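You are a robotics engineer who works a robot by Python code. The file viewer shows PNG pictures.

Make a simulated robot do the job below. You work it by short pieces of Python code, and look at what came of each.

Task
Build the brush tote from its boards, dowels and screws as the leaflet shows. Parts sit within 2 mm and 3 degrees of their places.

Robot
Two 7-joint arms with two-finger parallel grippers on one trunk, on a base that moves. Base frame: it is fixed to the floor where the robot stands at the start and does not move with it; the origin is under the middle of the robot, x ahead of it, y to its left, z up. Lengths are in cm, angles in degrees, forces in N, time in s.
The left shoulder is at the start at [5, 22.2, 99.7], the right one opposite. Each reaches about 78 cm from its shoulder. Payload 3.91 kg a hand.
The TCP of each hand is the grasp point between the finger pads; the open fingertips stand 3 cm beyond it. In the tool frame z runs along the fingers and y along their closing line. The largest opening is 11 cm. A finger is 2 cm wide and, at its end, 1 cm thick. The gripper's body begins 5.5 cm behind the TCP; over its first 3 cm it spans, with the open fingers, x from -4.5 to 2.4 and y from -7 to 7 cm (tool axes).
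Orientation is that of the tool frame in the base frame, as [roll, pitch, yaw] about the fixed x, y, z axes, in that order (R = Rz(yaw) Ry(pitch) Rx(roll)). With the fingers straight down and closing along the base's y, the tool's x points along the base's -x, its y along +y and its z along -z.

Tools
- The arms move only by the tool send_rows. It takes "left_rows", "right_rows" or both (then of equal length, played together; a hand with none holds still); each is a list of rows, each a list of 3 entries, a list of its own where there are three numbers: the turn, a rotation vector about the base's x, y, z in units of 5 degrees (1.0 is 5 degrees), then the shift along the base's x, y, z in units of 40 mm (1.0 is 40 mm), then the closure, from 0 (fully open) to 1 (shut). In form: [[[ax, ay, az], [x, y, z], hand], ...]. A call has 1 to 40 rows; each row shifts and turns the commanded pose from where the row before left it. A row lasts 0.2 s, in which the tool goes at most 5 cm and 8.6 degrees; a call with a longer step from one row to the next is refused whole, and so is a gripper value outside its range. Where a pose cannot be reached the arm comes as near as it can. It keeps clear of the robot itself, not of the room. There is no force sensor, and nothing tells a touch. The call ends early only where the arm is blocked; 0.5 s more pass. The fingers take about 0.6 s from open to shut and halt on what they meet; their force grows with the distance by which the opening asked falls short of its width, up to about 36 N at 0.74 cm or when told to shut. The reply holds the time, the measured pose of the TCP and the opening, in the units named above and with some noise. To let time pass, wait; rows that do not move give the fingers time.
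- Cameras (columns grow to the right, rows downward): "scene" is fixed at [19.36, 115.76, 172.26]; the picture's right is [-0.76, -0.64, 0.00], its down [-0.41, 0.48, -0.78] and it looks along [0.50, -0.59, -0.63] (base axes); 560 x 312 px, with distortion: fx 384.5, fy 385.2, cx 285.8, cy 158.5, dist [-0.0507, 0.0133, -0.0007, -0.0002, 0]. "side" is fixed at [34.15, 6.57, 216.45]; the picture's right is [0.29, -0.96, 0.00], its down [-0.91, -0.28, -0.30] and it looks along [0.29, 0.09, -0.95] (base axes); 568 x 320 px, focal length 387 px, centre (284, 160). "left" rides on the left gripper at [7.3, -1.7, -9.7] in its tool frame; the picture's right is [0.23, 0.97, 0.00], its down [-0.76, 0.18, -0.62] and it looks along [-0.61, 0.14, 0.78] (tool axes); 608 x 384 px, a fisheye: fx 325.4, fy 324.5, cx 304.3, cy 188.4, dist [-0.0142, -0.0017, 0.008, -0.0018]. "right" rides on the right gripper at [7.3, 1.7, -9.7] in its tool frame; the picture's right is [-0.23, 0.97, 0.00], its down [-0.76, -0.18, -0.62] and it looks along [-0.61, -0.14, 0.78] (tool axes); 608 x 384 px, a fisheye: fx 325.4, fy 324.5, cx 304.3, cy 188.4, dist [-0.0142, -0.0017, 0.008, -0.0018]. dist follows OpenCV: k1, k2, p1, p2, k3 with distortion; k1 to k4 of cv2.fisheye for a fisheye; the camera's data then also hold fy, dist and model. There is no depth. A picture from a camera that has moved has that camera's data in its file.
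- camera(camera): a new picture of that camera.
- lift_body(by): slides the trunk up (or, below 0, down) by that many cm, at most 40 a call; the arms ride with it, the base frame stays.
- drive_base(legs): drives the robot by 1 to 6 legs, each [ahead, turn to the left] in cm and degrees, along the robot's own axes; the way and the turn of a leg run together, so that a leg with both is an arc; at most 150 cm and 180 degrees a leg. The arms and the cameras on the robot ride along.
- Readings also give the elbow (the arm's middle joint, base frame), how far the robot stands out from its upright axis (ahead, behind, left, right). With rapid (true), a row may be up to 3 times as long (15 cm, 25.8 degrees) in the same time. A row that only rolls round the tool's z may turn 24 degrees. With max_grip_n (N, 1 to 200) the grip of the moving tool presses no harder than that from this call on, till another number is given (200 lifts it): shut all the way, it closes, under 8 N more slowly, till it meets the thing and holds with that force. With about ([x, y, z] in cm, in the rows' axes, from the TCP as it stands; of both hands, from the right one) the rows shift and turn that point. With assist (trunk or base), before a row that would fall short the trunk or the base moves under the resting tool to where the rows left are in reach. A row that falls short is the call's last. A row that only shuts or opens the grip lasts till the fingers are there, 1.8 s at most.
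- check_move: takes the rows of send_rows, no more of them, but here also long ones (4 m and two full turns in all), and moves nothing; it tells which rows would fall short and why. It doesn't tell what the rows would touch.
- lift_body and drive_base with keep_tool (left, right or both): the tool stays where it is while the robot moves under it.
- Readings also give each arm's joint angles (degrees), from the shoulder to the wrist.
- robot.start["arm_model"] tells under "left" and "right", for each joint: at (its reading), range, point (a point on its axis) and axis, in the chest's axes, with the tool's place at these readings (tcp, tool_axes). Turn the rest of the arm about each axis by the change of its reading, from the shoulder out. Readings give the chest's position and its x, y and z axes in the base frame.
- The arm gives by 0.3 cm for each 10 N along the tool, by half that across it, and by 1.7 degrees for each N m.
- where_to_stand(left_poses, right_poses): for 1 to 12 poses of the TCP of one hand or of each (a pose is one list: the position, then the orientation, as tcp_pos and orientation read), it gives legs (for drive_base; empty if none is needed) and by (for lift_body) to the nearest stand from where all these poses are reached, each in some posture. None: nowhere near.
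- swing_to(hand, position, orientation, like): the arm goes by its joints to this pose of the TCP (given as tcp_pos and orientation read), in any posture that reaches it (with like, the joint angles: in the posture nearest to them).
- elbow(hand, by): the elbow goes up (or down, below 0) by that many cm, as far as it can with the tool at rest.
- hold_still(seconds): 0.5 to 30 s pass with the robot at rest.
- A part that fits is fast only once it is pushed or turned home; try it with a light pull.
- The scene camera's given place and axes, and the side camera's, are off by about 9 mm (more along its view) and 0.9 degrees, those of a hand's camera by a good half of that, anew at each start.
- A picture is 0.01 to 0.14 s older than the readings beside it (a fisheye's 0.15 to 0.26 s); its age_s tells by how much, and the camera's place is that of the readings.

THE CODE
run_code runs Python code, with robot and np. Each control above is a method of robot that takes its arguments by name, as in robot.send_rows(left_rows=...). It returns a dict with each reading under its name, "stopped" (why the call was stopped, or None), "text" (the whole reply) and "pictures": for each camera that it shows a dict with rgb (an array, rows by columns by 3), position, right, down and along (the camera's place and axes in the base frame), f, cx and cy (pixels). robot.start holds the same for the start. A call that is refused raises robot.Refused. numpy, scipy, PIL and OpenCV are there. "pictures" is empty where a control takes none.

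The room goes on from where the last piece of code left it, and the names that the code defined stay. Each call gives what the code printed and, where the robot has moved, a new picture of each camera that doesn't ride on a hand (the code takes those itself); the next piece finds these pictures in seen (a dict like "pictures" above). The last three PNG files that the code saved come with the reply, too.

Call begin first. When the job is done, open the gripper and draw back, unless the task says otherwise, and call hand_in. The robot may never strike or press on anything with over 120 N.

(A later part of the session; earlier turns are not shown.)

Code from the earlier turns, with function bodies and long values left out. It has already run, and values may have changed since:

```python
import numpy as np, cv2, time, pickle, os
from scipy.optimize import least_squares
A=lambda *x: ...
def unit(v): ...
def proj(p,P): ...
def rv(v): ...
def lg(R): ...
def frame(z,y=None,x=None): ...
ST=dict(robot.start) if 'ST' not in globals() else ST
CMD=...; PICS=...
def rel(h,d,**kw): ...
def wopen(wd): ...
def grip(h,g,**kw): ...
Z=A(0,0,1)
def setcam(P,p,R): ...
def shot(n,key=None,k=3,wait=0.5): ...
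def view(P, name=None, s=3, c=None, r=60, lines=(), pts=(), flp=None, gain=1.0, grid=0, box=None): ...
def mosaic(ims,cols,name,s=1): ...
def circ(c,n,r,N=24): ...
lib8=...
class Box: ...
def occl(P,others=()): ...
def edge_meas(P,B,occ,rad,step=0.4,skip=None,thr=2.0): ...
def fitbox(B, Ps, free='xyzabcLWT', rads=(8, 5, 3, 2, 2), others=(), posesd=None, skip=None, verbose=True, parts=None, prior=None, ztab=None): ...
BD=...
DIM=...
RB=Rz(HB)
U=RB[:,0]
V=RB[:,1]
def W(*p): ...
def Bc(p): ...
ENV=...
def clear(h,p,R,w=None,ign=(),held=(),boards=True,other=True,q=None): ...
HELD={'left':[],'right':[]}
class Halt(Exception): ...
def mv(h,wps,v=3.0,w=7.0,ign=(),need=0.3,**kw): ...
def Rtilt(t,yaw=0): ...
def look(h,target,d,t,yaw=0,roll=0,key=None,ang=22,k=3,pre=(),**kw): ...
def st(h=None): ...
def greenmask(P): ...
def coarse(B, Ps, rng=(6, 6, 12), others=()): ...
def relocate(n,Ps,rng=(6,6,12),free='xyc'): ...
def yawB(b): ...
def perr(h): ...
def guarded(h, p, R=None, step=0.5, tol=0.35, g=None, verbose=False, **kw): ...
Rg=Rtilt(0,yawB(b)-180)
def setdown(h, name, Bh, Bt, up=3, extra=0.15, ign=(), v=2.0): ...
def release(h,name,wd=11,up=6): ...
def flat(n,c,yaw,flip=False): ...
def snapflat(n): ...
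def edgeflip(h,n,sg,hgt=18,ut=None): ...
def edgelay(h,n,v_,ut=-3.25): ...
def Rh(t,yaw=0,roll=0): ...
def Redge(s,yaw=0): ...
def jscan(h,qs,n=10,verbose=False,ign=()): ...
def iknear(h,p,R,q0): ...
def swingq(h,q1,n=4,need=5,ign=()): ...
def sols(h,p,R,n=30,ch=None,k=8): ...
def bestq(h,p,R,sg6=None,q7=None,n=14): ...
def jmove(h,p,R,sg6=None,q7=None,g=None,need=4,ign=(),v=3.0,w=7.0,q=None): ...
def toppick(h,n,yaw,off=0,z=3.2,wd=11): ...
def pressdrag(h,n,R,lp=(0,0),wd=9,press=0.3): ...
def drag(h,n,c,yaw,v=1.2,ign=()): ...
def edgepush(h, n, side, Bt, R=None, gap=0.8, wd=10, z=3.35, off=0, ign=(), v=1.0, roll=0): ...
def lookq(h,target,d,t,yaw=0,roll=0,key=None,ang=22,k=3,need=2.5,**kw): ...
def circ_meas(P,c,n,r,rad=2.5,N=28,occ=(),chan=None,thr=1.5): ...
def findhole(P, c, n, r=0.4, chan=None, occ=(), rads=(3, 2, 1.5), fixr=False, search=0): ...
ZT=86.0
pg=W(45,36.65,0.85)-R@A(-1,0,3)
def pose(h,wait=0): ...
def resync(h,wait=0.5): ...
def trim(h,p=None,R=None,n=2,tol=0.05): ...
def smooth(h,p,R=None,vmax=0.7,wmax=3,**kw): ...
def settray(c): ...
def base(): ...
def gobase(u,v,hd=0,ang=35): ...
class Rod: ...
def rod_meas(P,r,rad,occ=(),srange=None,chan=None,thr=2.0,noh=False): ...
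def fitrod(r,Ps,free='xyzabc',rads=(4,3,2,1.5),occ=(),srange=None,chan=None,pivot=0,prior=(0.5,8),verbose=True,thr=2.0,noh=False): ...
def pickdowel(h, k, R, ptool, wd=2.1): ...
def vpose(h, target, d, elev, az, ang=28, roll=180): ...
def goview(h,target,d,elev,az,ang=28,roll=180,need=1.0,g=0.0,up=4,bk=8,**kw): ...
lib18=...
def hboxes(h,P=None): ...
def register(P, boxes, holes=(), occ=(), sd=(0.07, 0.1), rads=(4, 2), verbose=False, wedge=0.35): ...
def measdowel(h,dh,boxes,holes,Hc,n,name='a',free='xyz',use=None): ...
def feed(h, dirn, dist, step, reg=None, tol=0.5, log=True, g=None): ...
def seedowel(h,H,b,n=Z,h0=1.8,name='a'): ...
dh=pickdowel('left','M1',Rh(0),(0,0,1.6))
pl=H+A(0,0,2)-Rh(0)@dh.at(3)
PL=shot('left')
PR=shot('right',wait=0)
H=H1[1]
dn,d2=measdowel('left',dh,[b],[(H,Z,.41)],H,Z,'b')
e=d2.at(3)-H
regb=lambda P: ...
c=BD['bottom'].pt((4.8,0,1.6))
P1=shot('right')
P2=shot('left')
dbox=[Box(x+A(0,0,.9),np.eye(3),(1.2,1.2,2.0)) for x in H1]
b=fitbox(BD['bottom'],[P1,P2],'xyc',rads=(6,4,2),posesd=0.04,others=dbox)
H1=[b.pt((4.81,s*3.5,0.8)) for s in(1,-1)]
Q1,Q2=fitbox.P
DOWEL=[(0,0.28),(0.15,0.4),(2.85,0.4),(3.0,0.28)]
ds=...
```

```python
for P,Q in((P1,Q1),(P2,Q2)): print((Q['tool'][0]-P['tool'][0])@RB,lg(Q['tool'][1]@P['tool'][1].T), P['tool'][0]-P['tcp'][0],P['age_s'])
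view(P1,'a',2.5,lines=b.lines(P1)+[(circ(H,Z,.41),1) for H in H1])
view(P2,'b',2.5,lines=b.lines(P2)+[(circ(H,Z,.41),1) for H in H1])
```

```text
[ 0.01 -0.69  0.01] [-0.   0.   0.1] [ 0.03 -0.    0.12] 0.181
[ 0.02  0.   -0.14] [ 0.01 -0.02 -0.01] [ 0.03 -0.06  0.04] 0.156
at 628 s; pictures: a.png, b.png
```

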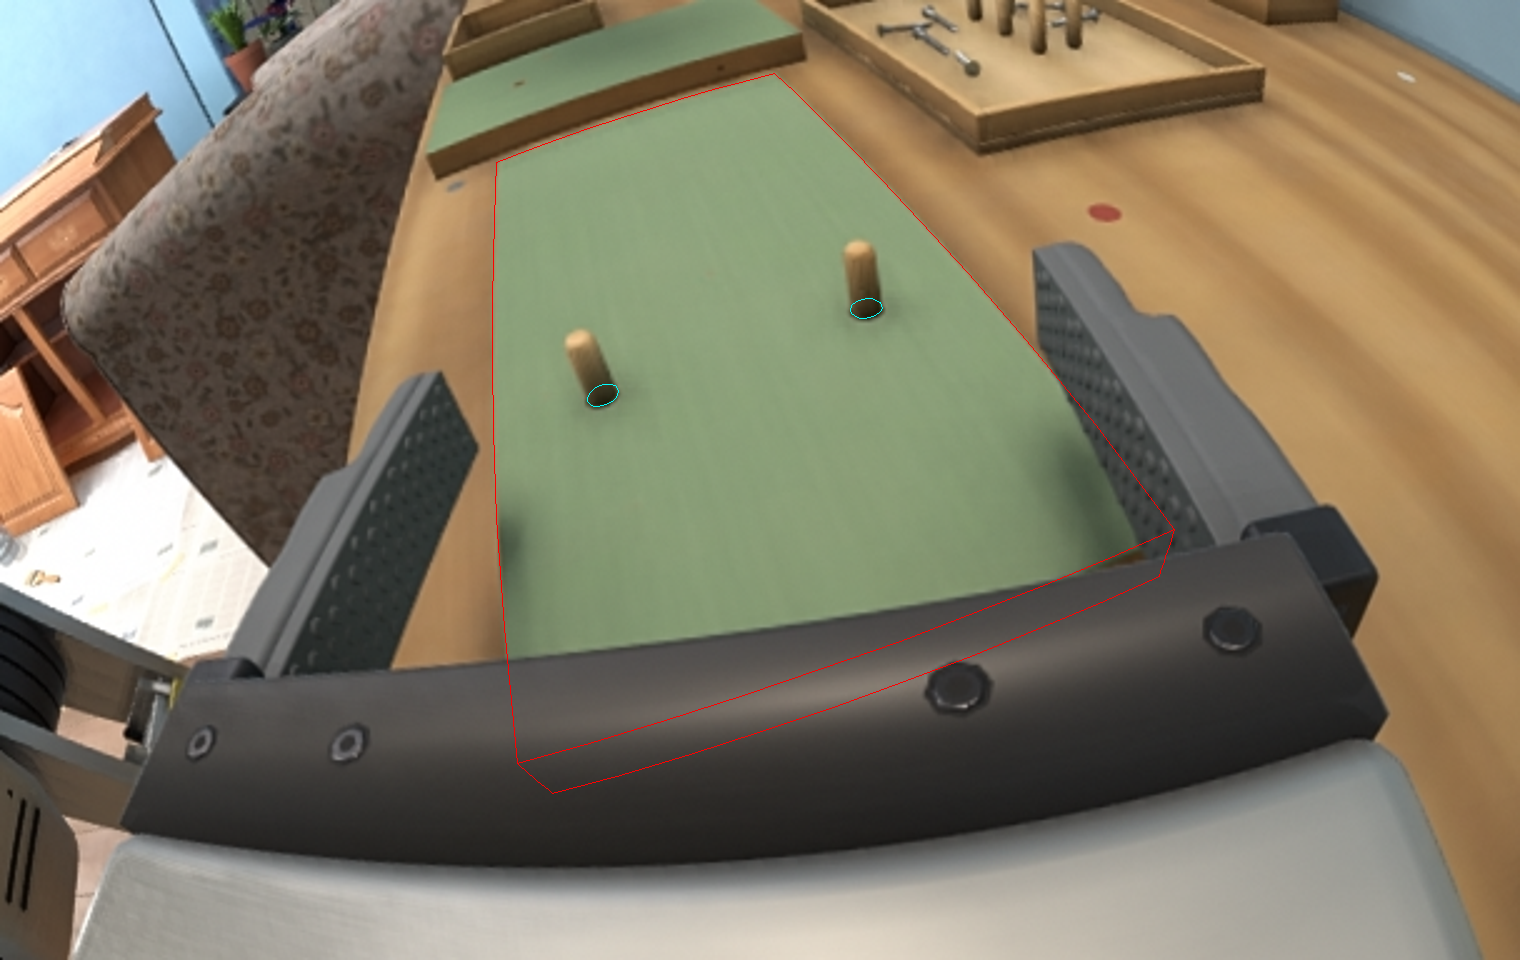

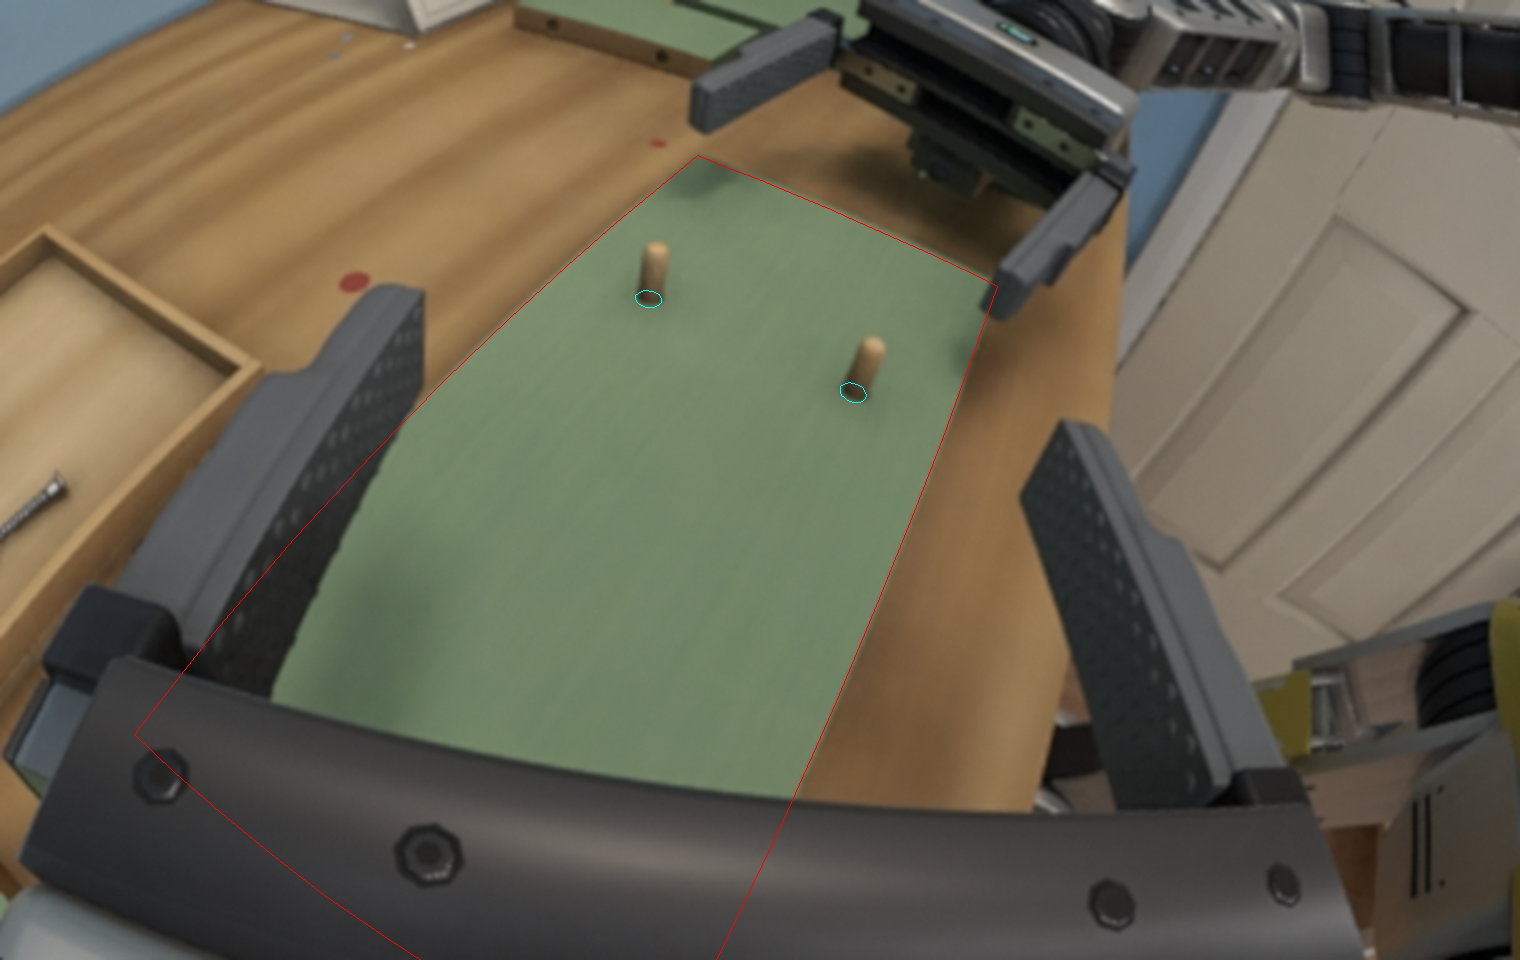

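```python
lib8b=lib8.replace("gr=np.linalg.norm(gaussian_filter1d(prof,2.4,axis=1,order=1),axis=2)*4","gr=np.linalg.norm(gaussian_filter1d(prof@CHM,2.4,axis=1,order=1),axis=2)*4")
lib8b=lib8b.replace("out.append(((proj(Pi,b.pt(m[:,:3]*b.d/2))-m[:,3:5])*m[:,5:7]).sum(1)*m[:,7])","out.append(rob(((proj(Pi,b.pt(m[:,:3]*b.d/2))-m[:,3:5])*m[:,5:7]).sum(1),max(0.4,rad/4))*m[:,7])")
lib8b=lib8b.replace(",loss='cauchy' if rad<5 else 'soft_l1',f_scale=max(0.5,rad/5))",")")
lib8b=lib8b.replace("]).ravel()*0.6)","]).ravel()*0.8)")
lib8b+='''
CHM=np.array([[-3.0,3.0,0],[0,0.7,-0.7],[0.2,0.2,0.2]]).T
def rob(r,s): return np.sign(r)*s*np.sqrt(np.log1p((r/s)**2))
'''
open('lib8.py','w').write(lib8b)
_B=Box; exec(lib8b); _B.__dict__; Box=_B
lib18b=lib18.replace("out.append(((proj(q,b.pt(m[:,:3]*b.d/2))-m[:,3:5])*m[:,5:7]).sum(1)*m[:,7]*wedge)","out.append(rob(((proj(q,b.pt(m[:,:3]*b.d/2))-m[:,3:5])*m[:,5:7]).sum(1),max(0.4,rad/4))*m[:,7]*wedge)").replace("out.append(e-(np.median(e) if len(m)>24 else 0))","out.append(rob(e-(np.median(e) if len(m)>24 else 0),max(0.4,rad/3)))").replace(",loss='soft_l1',f_scale=0.25","").replace("*0.15","*0.25")
open('lib18.py','w').write(lib18b); exec(lib18b)
b=fitbox(BD['bottom'],[P1,P2],'xyc',rads=(4,2),posesd=0.04,others=dbox); BD['bottom']=b; H1=[b.pt((4.81,s*3.5,0.8)) for s in(1,-1)]; Q1,Q2=fitbox.P
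ds=[fitrod(Rod(H+Z*1.8,-Z,DOWEL),[Q1,Q2],'xyz',rads=(3,2,1.5),occ=[b],prior=(0.5,5),thr=1.2,chan=(-1,1,0),verbose=False) for H in H1]; print([((d.c-H)@RB).round(2) for d,H in zip(ds,H1)])
mosaic([view(P,None,6,c=c,r=(90,40),lines=[d.line(P) for d in ds]+[(circ(H,Z,.41),1) for H in H1],gain=1.3) for P in(Q1,Q2)],1,'a')
# holes of the divider
bd=BD['div']; print(Bc(bd.c),yawB(bd),bd.R[:,1]@RB)
```

```text
Box(c=[71.03 27.23 86.8 ], rv=[ -0.     0.   -96.07], d=[28.  13.   1.6]) n [142, 114] med 0.08 sd [0.02 0.04 0.05]
[array([-0.  ,  0.02,  1.9 ]), array([-0.02,  0.03,  1.91])]
[29.54  2.13  0.8 ] 0.46206035477812146 [-0.01  1.    0.  ]
at 628 s; pictures: a.png
```

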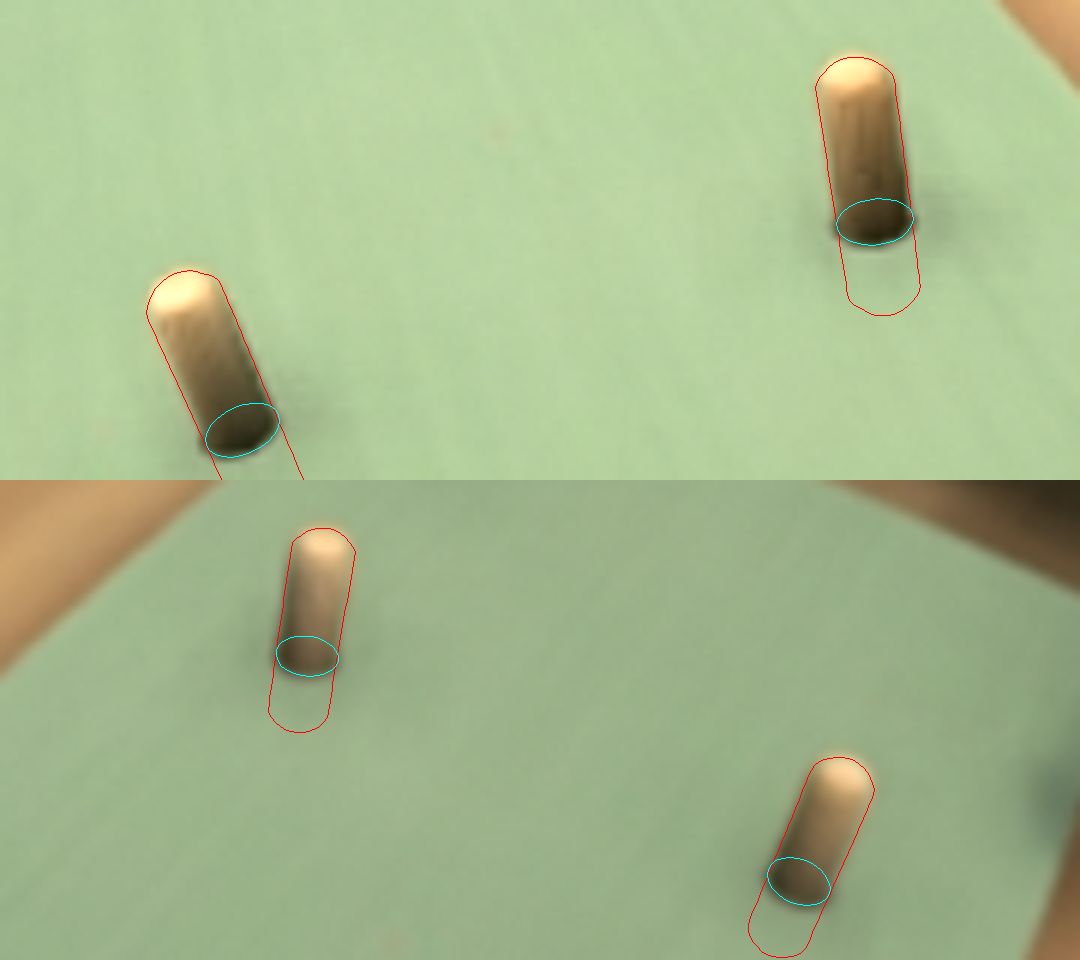

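```python
DIM['div']=(12.6,6.4,1.6); BD['div'].d=A(DIM['div'])
ENV['dw1']=Box(BD['bottom'].pt((4.81,0,1.7)),BD['bottom'].R,(1,8,2))
mv('left',[(CMD['left'][0]+A(0,0,8),None)]); jmove('left',W(12,48,20),Rh(5,0,0))
mv('right',[(CMD['right'][0]+A(0,0,8)-V*3,None)]); jmove('right',W(25,2,13),Rh(0,0,0),g=wopen(7.1)); st()
P=shot('right'); b=relocate('div',[P],(1,1,2)); relocate('endB',[P],(1,1,2))
pg=b.pt((-3.3,0,0)); pg[2]=ZT+3.3; Rg=Rh(0,yawB(b))
mv('right',[(pg+A(0,0,2),Rg)],v=1.5); trim('right')
P=shot('right'); view(P,'a',2.5,lines=b.lines(P)+BD['endB'].lines(P),flp=1)
print(clear('right',pg,Rg)[('fing','endB')],clear('right',pg,Rg)[('fing','div')])
```

```text
Traceback (most recent call last):
  File "code91", line 5, in <module>
    mv('right',[(CMD['right'][0]+A(0,0,8)-V*3,None)]); jmove('right',W(25,2,13),Rh(0,0,0),g=wopen(7.1)); st()
                                                       ~~~~~^^^^^^^^^^^^^^^^^^^^^^^^^^^^^^^^^^^^^^^^^^^
Halt: clearance 3.0
at 635 s; pictures: scene, side
```

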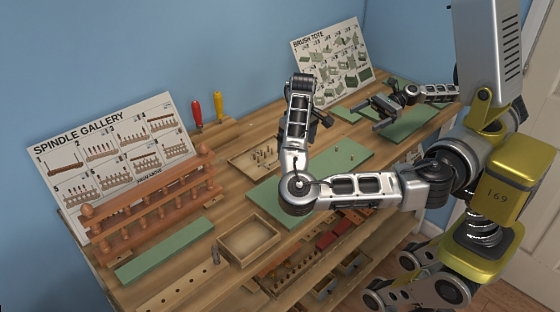

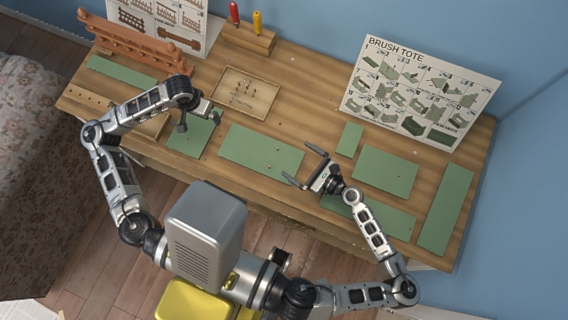

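```python
jmove('right',W(18,4,18),Rh(0,0,0),g=wopen(7.1)); mv('right',[(W(25,2,11),None)]); st()
P=shot('right'); b=relocate('div',[P],(1,1,2)); relocate('endB',[P],(1,1,2))
pg=b.pt((-3.3,0,0)); pg[2]=ZT+3.3; Rg=Rh(0,yawB(b))
mv('right',[(pg+A(0,0,2),Rg)],v=1.5); trim('right')
P=shot('right'); view(P,'a',2.5,lines=b.lines(P)+BD['endB'].lines(P),flp=1)
print(clear('right',pg,Rg)[('fing','endB')],clear('right',pg,Rg)[('fing','div')])
```

```text
left B [12.14 47.98 19.82] w 11.0 q [  88.   54.  -63.  105.   92. -112.   51.] el [-7. 67. 26.] err [ 0.14 -0.02 -0.18] [-0.1  0.2  0.5]
right B [24.97  2.13 10.98] w 7.03 q [ 91.  30. -83.  66.  88. -97.  36.] el [  1. -13.  26.] err [-0.03  0.13 -0.02] [-0.   0.2  0. ]
div B [29.05  2.26  0.8 ] yaw 0.40 moved [-0.49  0.13  0.  ] -0.06
endB B [ 23.24 -12.3    0.8 ] yaw 90.02 moved [-0.08  0.54  0.  ] 0.07
  near: fing/endB 0.8@0, fing/div 0.9@0
0.11588977296473324 0.31500000000000083
at 645 s; pictures: scene, side, a.png
```

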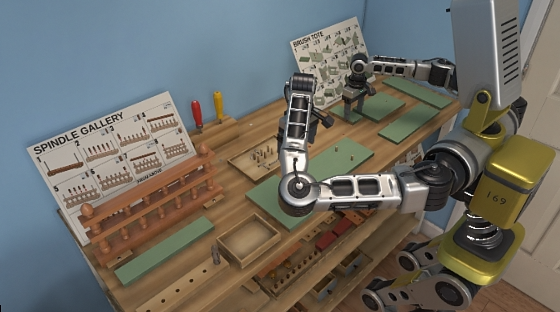

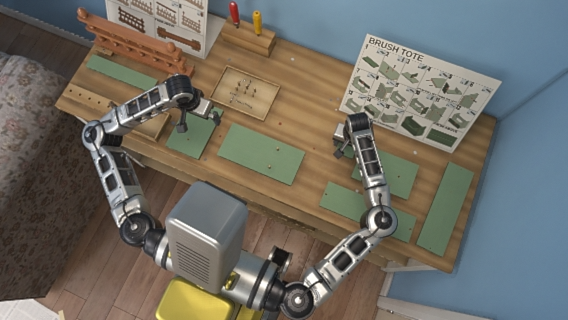

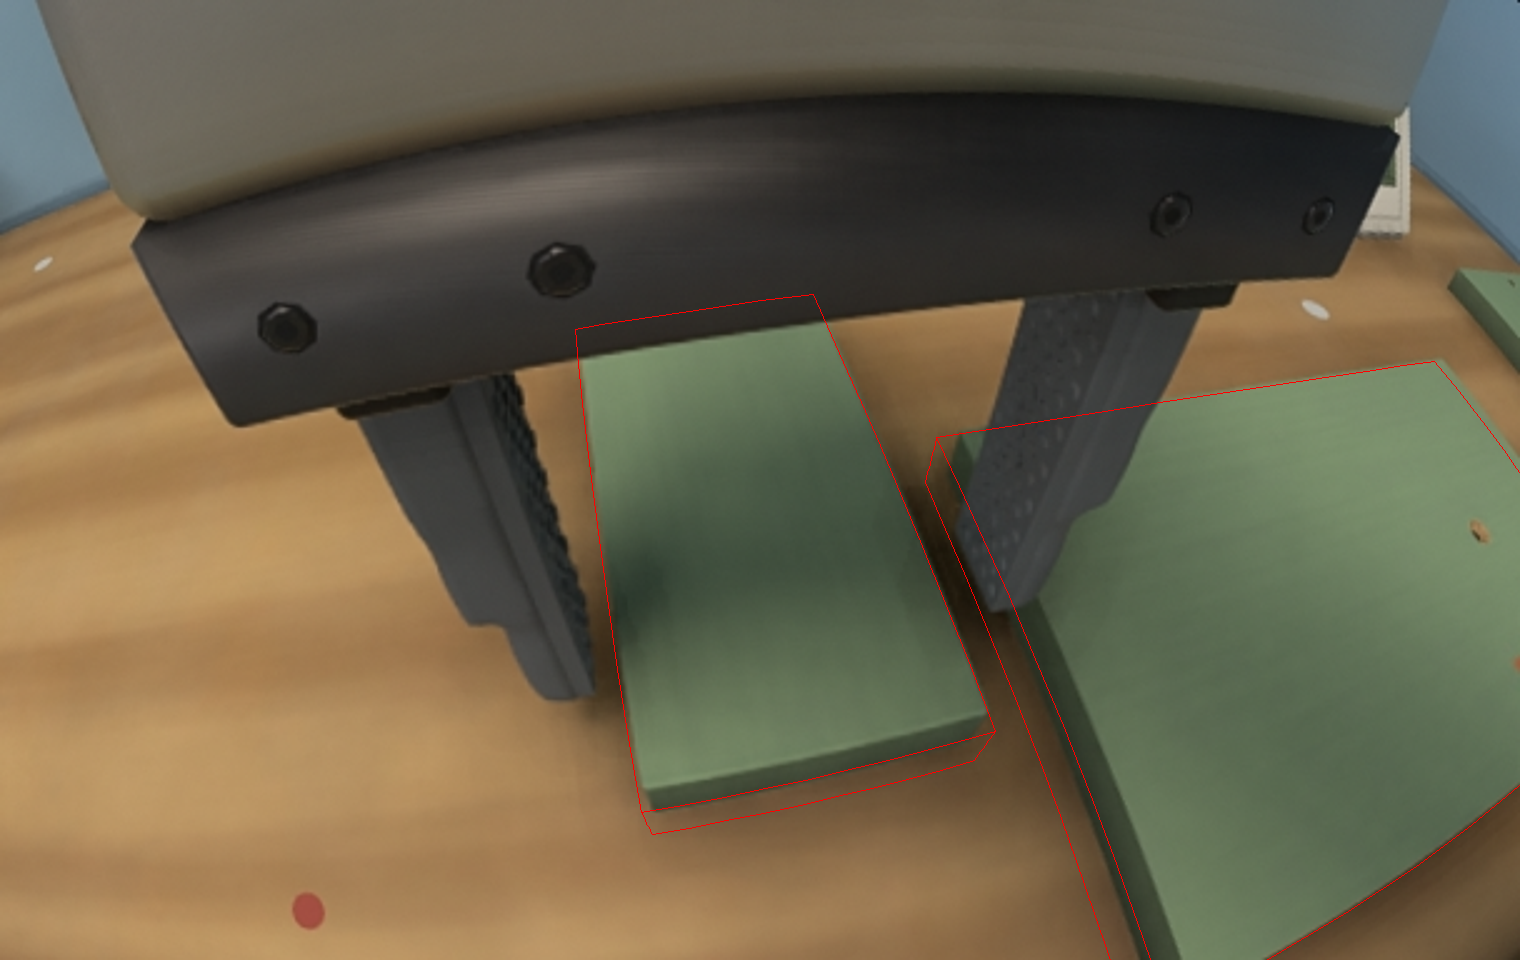

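```python
lib19=r'''
def score(B,Ps,others=(),parts=None):
    s=0
    for P in Ps:
        BS=[B]+[b.tf(B.c,B.R) for b in(parts or[])]
        for b in BS:
            m=edge_meas(P,b,occl(P,list(others)+[c for c in BS if c is not b]),2)
            if len(m): r=((proj(P,b.pt(m[:,:3]*b.d/2))-m[:,3:5])*m[:,5:7]).sum(1); s+=(np.exp(-(r/0.9)**2)*m[:,7]).sum()
    return s
def relocate(n,Ps,rng=(2,2,4),free='xyc',extra=()):
    old=BD[n]; oth=[c for m,c in BD.items() if m!=n]+list(extra); c0=coarse(old,Ps,rng)
    starts=[old,c0]+[Box(c0.c+d,c0.R,c0.d) for d in(U*.5,-U*.5,V*.5,-V*.5)]
    cand=[fitbox(b,Ps,free,rads=(4,2,2),others=oth,verbose=False,prior=(1,3)) for b in starts]; sc=[score(b,Ps,oth) for b in cand]
    b=cand[int(np.argmax(sc))]; BD[n]=b
    print(n,'B',Bc(b.c).round(2),'yaw %.2f'%yawB(b),'moved',((b.c-old.c)@RB).round(2),'%.2f'%lg(b.R@old.R.T)[2],'score',np.round(sc).astype(int)); return b
'''
open('lib19.py','w').write(lib19); exec(lib19)
b=relocate('div',[P]); relocate('endB',[P])
pg=b.pt((-3.3,0,0)); pg[2]=ZT+3.3; Rg=Rh(0,yawB(b))
trim('right',pg+A(0,0,2),Rg)
print(clear('right',pg,Rg)[('fing','endB')],clear('right',pg,Rg)[('fing','div')])
assert guarded('right',pg,step=0.4,tol=0.3,verbose=True)
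grip('right',1.0); print(ST['right_grip_width'])
P=shot('right'); Bh=BD['div'].inv(*P['tool']); Bh.c[1]=0; Bh.R=np.round(Bh.R); HELD['right']=[('div',Bh)]; print(Bh)
rel('right',(0,0,3),v=1); mv('right',[(W(20,6,16),None)])
P=shot('right'); view(P,'a',2,lines=Bh.tf(*P['tool']).lines(P),flp=1)
```

```text
div B [29.47  2.21  0.8 ] yaw 0.44 moved [ 0.42 -0.05  0.  ] 0.04 score [55 55 64 41 15 14]
endB B [ 23.3  -12.88   0.8 ] yaw 89.99 moved [ 0.06 -0.58  0.  ] -0.02 score [65 93 93 42 65 93]
0.6445024808140154 0.3150000000000013
  lag [0.07, 0.02, 0.08, 0.07, -0.02]
6.34
Box(c=[-3.19  0.    2.51], rv=[  0. 180.  -0.], d=[12.6  6.4  1.6])
at 655 s; pictures: scene, side, a.png
```

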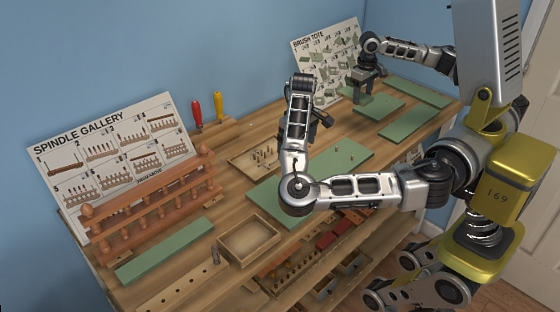

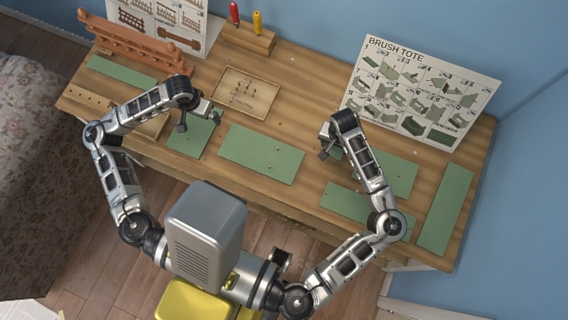

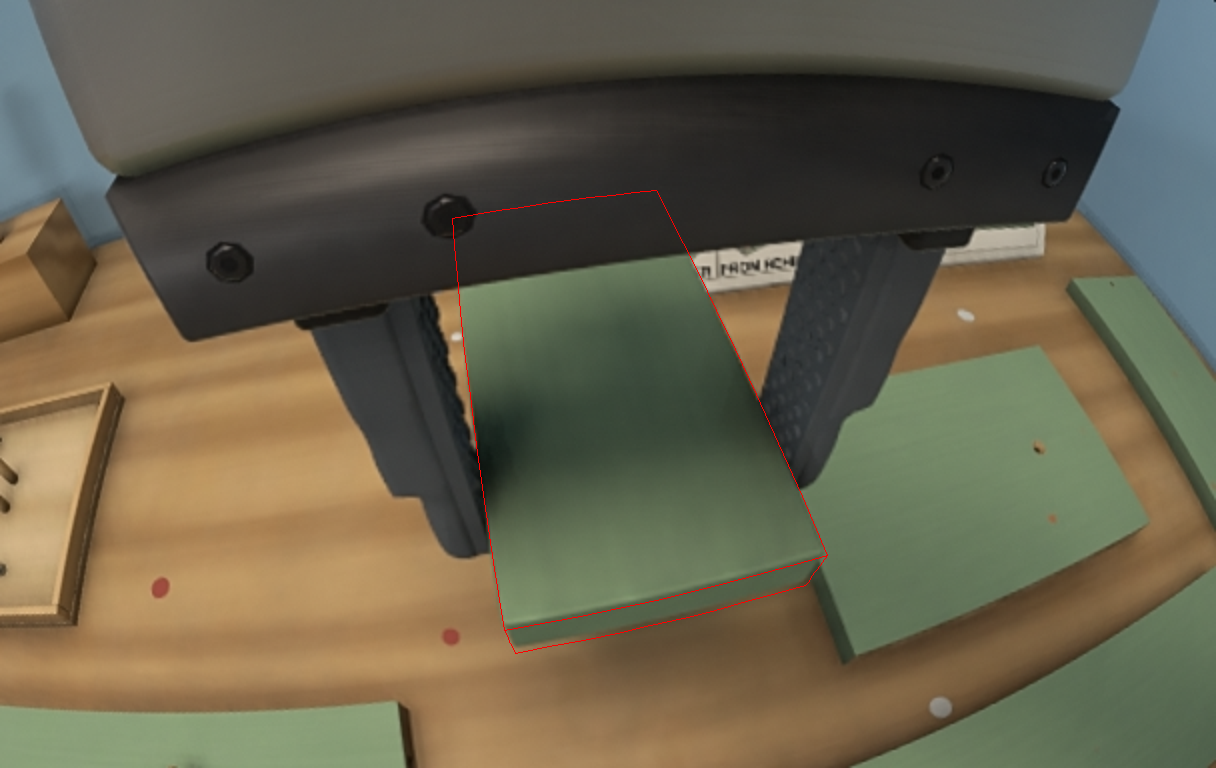

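```python
b=BD['div']
for k in('kl2','kl9','g1','g2','kr2'):
    P=PICS[k]
    try:
        bb=fitbox(b,[P],'xyc',rads=(3,2),verbose=False,prior=(.2,.5))
        print(k,[None if r is None else (bb.loc(r[0]).round(2),round(r[1],2)) for r in [findhole(P,bb.pt((s*3.5,3.2,0)),bb.R[:,1],search=6) for s in(1,-1)]])
    except Exception as e: print(k,e)
Rr=frame(V,y=-Z); pc=W(17,20,13); pr=pc-Rr@Bh.c
jmove('right',pr,Rr); st('right')
bw=Bh.tf(*CMD['right']); Rl=Rh(0,0,0); pl=bw.c+A(0,0,3.2+0.2)
mv('left',[(pl+A(0,0,8)+V*3,Rl,wopen(5))]); PL=shot('left'); PR=shot('right',wait=0)
bw=fitbox(Bh.tf(*PR['tool']),[PL,PR],'xyzabc',rads=(4,2),others=hboxes('right',PR),prior=(.3,2)); print(bw.inv(*PR['tool']))
mosaic([view(P,None,2,lines=bw.lines(P),flp=1,box=(100,0,520,330)) for P in(PL,PR)],2,'a')
```

```text
kl2 [(array([3.46, 3.2 , 0.29]), np.float64(0.4)), (array([-3.57,  3.2 ,  0.24]), np.float64(0.42))]
kl9 [None, (array([-3.6,  3.2,  0.1]), np.float64(0.39))]
g1 [(array([ 3.61,  3.2 , -0.27]), np.float64(0.02)), None]
g2 index 0 is out of bounds for axis 1 with size 0
kr2 [(array([2.2 , 3.2 , 0.47]), np.float64(0.56)), (array([-3.69,  3.2 ,  0.79]), np.float64(0.14))]
right B [20.36 17.48 13.04] w 6.34 q [ 100.   32. -133.   78. -138.  -60.  139.] el [  0. -15.  28.] err [ 0.17 -0.01  0.04] [0.2 0.  0.1]
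Box(c=[74.41 18.18 98.84], rv=[  -6.25 -124.18  123.74], d=[12.6  6.4  1.6]) n [61, 0] med 0.11 sd [0.26 0.03 0.14 0.26 1.72 0.15]
Box(c=[-3.36  0.22  2.55], rv=[   0.53 -179.6     0.14], d=[12.6  6.4  1.6])
at 666 s; pictures: scene, side, a.png
```

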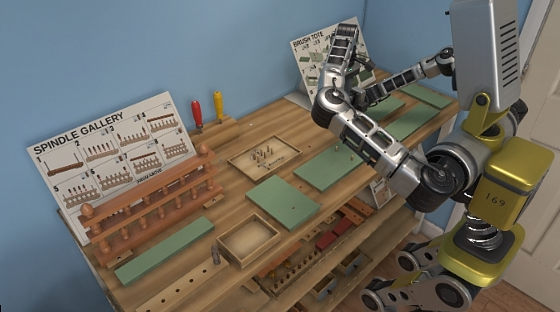

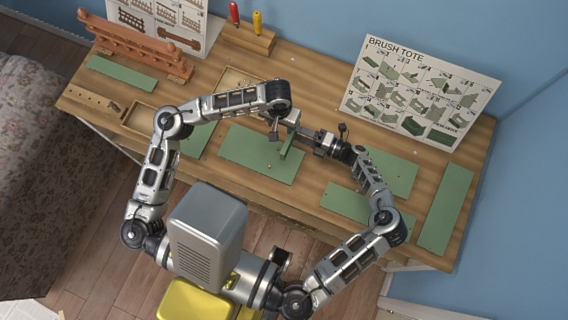

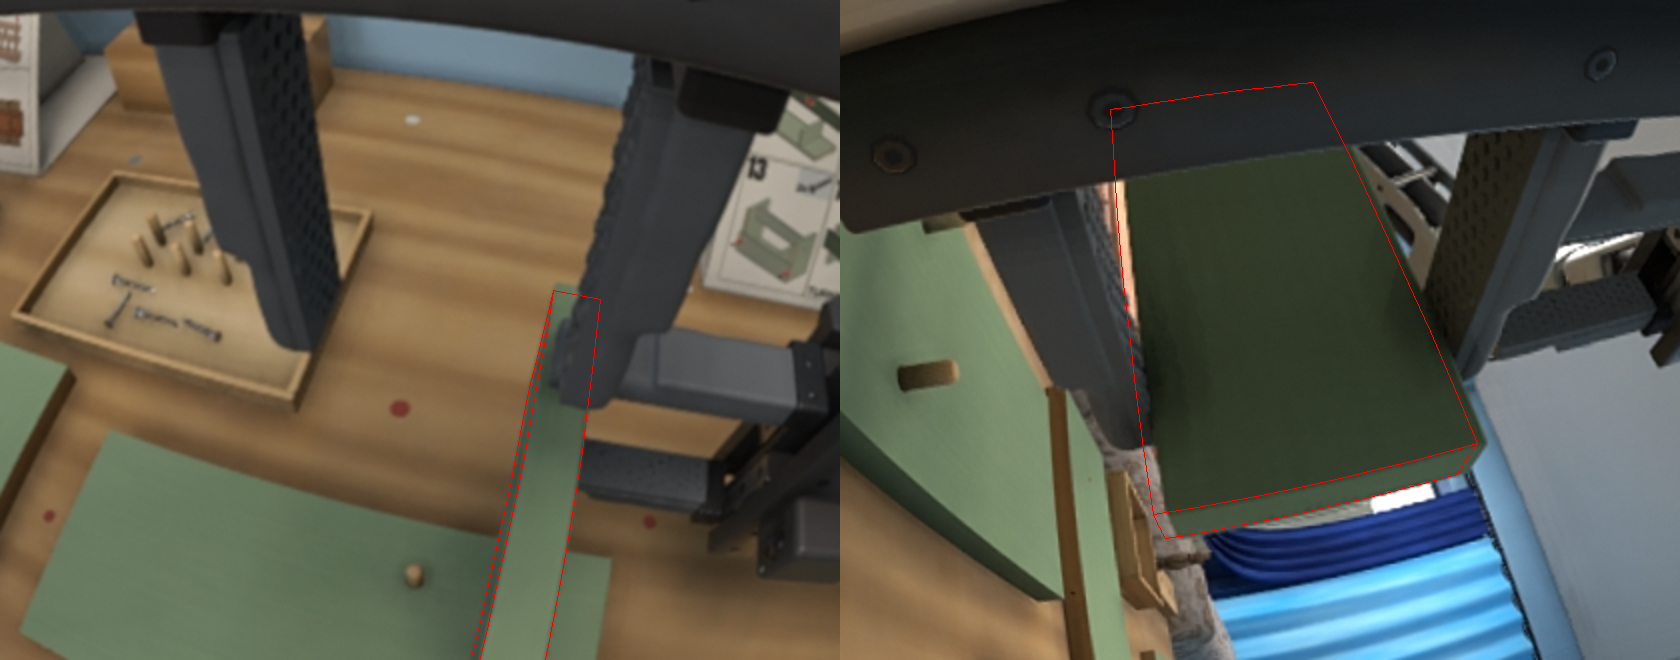

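```python
bw=Bh.tf(*pose('right')); pl=bw.c+A(0,0,3.2-0.6); Rl=frame(-Z,y=V)
mv('left',[(pl+A(0,0,5),Rl,wopen(3.6)),(pl,Rl,None,1)],ign=('div',)); trim('left')
grip('left',wopen(2.0)); grip('left',1.0); print(ST['left_grip_width'])
grip('right',wopen(8.5)); HELD['right']=[]
Bl=bw.inv(*pose('left')); Bl.c[1]=0; Bl.R=np.round(Bl.R); HELD['left']=[('div',Bl)]; print(Bl); BD['div']=bw
rel('right',-V*7,v=1.5)
del ENV['dw1']; Hm=(H1[0]+H1[1])/2
Rl=frame(-Z,x=H1[1]-H1[0]); pl=Hm+A(0,0,3.2+3.4)-Rl@Bl.c
mv('left',[(pl+A(0,0,3),Rl),(pl,Rl,None,1)]); trim('left')
goview('right',Hm+A(0,0,2.5),21,28,80,ang=25,need=0.8); st()
PL=shot('left'); PR=shot('right',wait=0); bw=Bl.tf(*PL['tool'])
mosaic([view(P,None,3,c=Hm+A(0,0,3),r=(150,130),lines=bw.lines(P)+[(Rod(H+Z*1.9,-Z,DOWEL).line(P),1) for H in H1],flp=P is PL) for P in(PL,PR)],2,'a')
```

```text
near: fing/other2 0.9@1, fing/other0 0.9@1
1.54
Box(c=[-0.09  0.    2.73], rv=[90.  0.  0.], d=[12.6  6.4  1.6])
  near: body/sideA 1.4@1, fore/sideA 1.7@1
left B [12.68 23.9  10.82] w 1.54 q [ 98.  17. -92.  91.  98. -91.  74.] el [ 3. 51. 29.] err [ 0.06  0.03 -0.11] [ 0.5  0.2 -0. ]
right B [10.65 15.41  6.44] w 10.96 q [  74.   58. -107.  114. -138.  -23.   23.] el [ -9. -25.  20.] err [0.2  0.22 0.01] [ 0.2 -0.   0.1]
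at 683 s; pictures: scene, side, a.png
```

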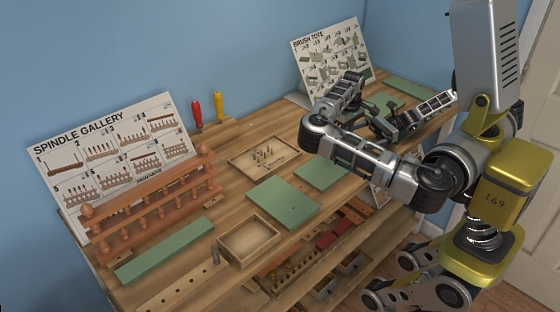

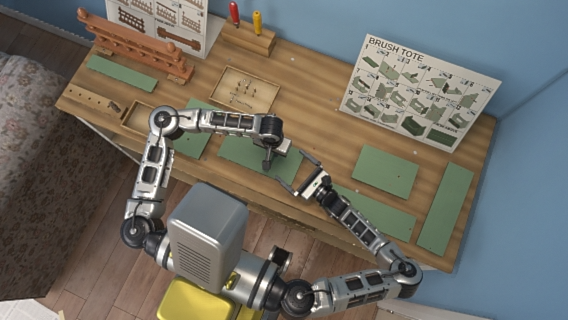

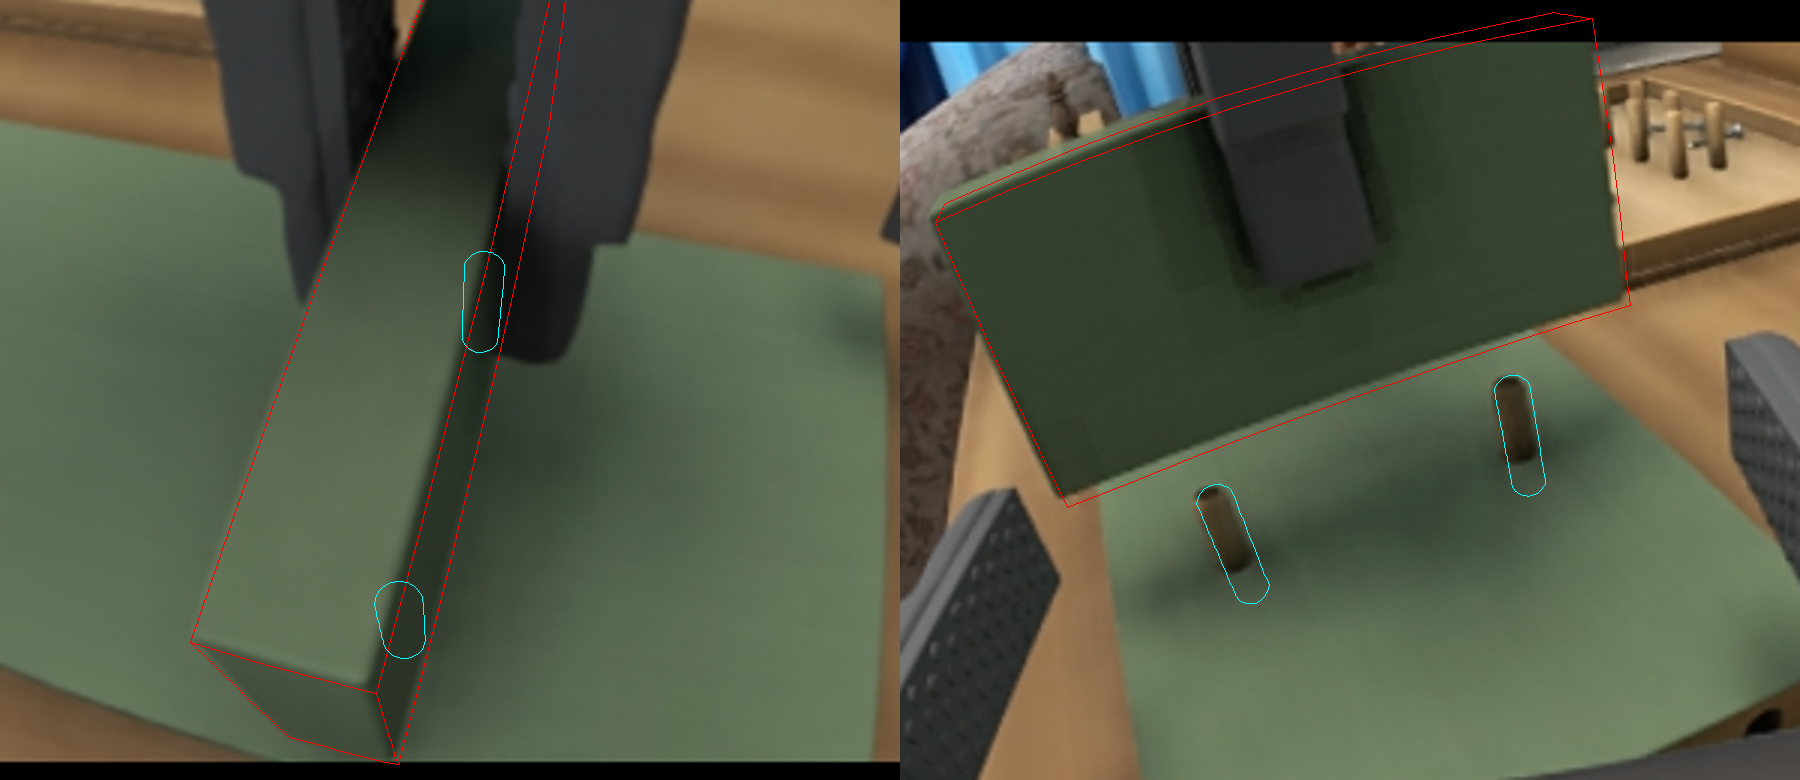

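```python
lib20=r'''
class Body:
    # rigid set of boxes, rods [(Rod,srange)], holes [(c,n,r)] in its own frame; hand: pose is given in that tool's frame
    def __init__(s,c,R,boxes=(),rods=(),holes=(),sd=(.3,.3,.3,1,1,1),hand=None):
        s.c=A(c); s.R=np.array(R,float); s.boxes=list(boxes); s.rods=list(rods); s.holes=list(holes); s.sd=A(sd); s.hand=hand
    def moved(s,x): return Body(s.c+x[:3],rv(x[3:])@s.R,s.boxes,s.rods,s.holes,s.sd,s.hand)
    def world(s,T):
        if s.hand is None: return s
        p,R=T[s.hand]; return Body(p+R@s.c,R@s.R,s.boxes,s.rods,s.holes,s.sd)
    def pt(s,l): return s.c+np.array(l,float)@s.R.T
    def loc(s,P): return (np.array(P,float)-s.c)@s.R
    def wb(s): return [b.tf(s.c,s.R) for b in s.boxes]
    def wr(s): return [r.tf(s.c,s.R) for r,sr in s.rods]
    def rb(s): return [Box(r.at((r.prof[0][0]+r.prof[-1][0])/2),r.basis(),[2*max(q[1] for q in r.prof)+.15]*2+[r.prof[-1][0]-r.prof[0][0]+.1]) for r in s.wr()]
    def lines(s,P,col=0): return [(l,col) for b in s.wb() for l in b.lines(P)]+[(r.line(P),col) for r in s.wr()]+[(circ(s.pt(c),s.R@n,r),col) for c,n,r in s.holes if (P['position']-s.pt(c))@(s.R@n)>0]
def lbox(d,c=(0,0,0),R=None): return Box(c,np.eye(3) if R is None else R,d)
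def coplanar_skip(boxes,b,m):
    # drop edge points that lie on a seam or inside another box of the same body
    if not len(m): return m
    X=b.pt(m[:,:3]*b.d/2); ok=np.ones(len(m),bool)
    for c in boxes:
        if c is not b: ok&=c.dist(X)>0.12
    return m[ok]
def joint(bodies,Ps,rads=(4,2.5,2),psd=(0.045,0.07),occ=(),verbose=True,both=True,T=None,seams=False,wedge=0.45):
    nb=len(bodies); x=np.zeros(6*(nb+len(Ps))); sd=np.concatenate([b.sd for b in bodies]+[[psd[0]]*3+[psd[1]]*3 if 'tool' in P else [0]*6 for P in Ps]); act=sd>0
    def state(x):
        Qs=[setcam(P,P['tool'][0]+x[6*(nb+i):][:3],rv(x[6*(nb+i)+3:][:3])@P['tool'][1]) if 'tool' in P else P for i,P in enumerate(Ps)]
        TT=dict(T or {})
        for Q in Qs[::-1]:
            if 'tool' in Q: TT[Q['name']]=Q['tool']
        L=[b.moved(x[6*i:6*i+6]) for i,b in enumerate(bodies)]
        return L,[b.world(TT) for b in L],Qs
    for rad in rads:
        L,Wb,Qs=state(x); M=[]
        for qi,Q in enumerate(Qs):
            oc=list(occ)
            if both: oc+=sum([hboxes(q['name'],q) for q in Qs if 'tool' in q and q['name']!=Q['name']],[])
            WB=[b.wb() for b in Wb]; RBx=[b.rb() for b in Wb]; allb=sum(WB,[]); allr=sum(RBx,[])
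            for bi,b in enumerate(Wb):
                for j,bx in enumerate(WB[bi]):
                    m=edge_meas(Q,bx,occl(Q,oc+[c for c in allb if c is not bx]+allr),rad)
                    if not seams: m=coplanar_skip(WB[bi],bx,m)
                    if len(m): M.append((qi,bi,b.loc(bx.pt(m[:,:3]*bx.d/2)),m[:,3:5],m[:,5:7],m[:,7]*wedge,0))
                for j,r in enumerate(b.wr()):
                    m=rod_meas(Q,r,min(rad,3),oc+allb+[c for c in allr if c is not RBx[bi][j]],b.rods[j][1],None,1.5)
                    if len(m): M.append((qi,bi,b.loc(r.c+m[:,:3]@r.basis().T),m[:,3:5],m[:,5:7],m[:,7]*0.7,0))
                for c,n,r in b.holes:
                    cw,nw=b.pt(c),b.R@n
                    if unit(Q['position']-cw)@nw<0.3: continue
                    m=circ_meas(Q,cw,nw,r,min(rad,2.5),occ=oc+allb+allr)
                    if len(m)>12: M.append((qi,bi,b.loc(cw+m[:,:3]*r),m[:,3:5],m[:,5:7],np.full(len(m),0.7),len(m)>24))
        def f(y):
            xx=x.copy(); xx[act]=y; L,Wb,Qs=state(xx); out=[y/sd[act]*0.3]
            for qi,bi,X,uv,nr,w,cen in M:
                e=((proj(Qs[qi],Wb[bi].pt(X))-uv)*nr).sum(1)
                out.append(rob(e-(e.mean() if cen else 0),max(0.45,rad/3.5))*w)
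            return np.concatenate(out)
        s=least_squares(f,x[act]); x[act]=s.x
    L,Wb,Qs=state(x); cov=np.zeros((len(x),len(x))); cov[np.ix_(act,act)]=np.linalg.pinv(s.jac.T@s.jac)*0.09
    joint.cov=cov; joint.score=sum((np.exp(-(((proj(Qs[qi],Wb[bi].pt(X))-uv)*nr).sum(1)/0.9)**2)*w).sum() for qi,bi,X,uv,nr,w,cen in M)
    if verbose:
        for i in range(nb): print('  body',i,'d',x[6*i:6*i+6].round(2),'sd',np.sqrt(np.diag(cov))[6*i:6*i+6].round(2),'n',[sum(len(m[2]) for m in M if m[0]==q and m[1]==i) for q in range(len(Ps))])
        print('  pics',[x[6*(nb+i):][:6].round(2) for i in range(len(Ps))],'score %.0f'%joint.score)
    return L,Wb,Qs
def both(k=3):
    PL=shot('left',k=k); return PL,shot('right',wait=0,k=k)
def showj(Wb,Qs,c=None,r=(150,130),s=3,name='a',gain=1.2,extra=()):
    mosaic([view(Q,None,s,c=c,r=r,lines=sum([b.lines(Q,i) for i,b in enumerate(Wb)],[])+list(extra),flp=Q['down'][2]>0,gain=gain) for Q in Qs],2,name)
LY=(.3,.3,0,0,0,1)           # priors of a thing lying on the bench
def PIN(t=.3,a=1.5): return (t,.02,t,.15,a,.15)   # priors of a board pinched by its faces, tool frame
'''
open('lib20.py','w').write(lib20); exec(lib20)
b=BD['bottom']
BOT=Body(b.c,b.R,[lbox((28,13,1.6))],[(Rod((4.81,s*3.5,0.8+1.87),-Z,DOWEL),(0,1.8)) for s in(1,-1)],sd=LY)
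DIV=Body(Bl.c,Bl.R,[lbox((12.6,6.4,1.6))],sd=PIN(),hand='left')
(BOT,DIV),Wb,Qs=joint([BOT,DIV],[PL,PR],rads=(5,3,2,2))
def divoff(Wb):
    for s in(1,-1):
        hpt=Wb[1].pt((s*3.5,3.2,0)); l=Wb[0].loc(hpt); print('  hole-dowel top',(l-A(4.81,np.sign(l[1])*3.5,2.67)).round(2))
    print('  turn',lg(Wb[0].R.T@Wb[1].R@np.round(Wb[0].R.T@Wb[1].R).T).round(2))
divoff(Wb); showj(Wb,Qs,Hm+A(0,0,3))
```

```text
body 0 d [-0.03  0.04  0.    0.    0.   -0.06] sd [0.03 0.03 0.   0.   0.   0.08] n [97, 112]
  body 1 d [ 0.    0.02 -0.08 -0.17  0.27  0.21] sd [0.02 0.01 0.02 0.12 0.13 0.12] n [70, 84]
  pics [array([-0.05,  0.02,  0.09, -0.07, -0.03, -0.  ]), array([ 0.05, -0.02,  0.01,  0.01,  0.01, -0.02])] score 138
  hole-dowel top [-0.06 -0.03  1.57]
  hole-dowel top [-0.04 -0.03  1.52]
  turn [-0.42  0.65 -0.24]
at 683 s; pictures: a.png
```

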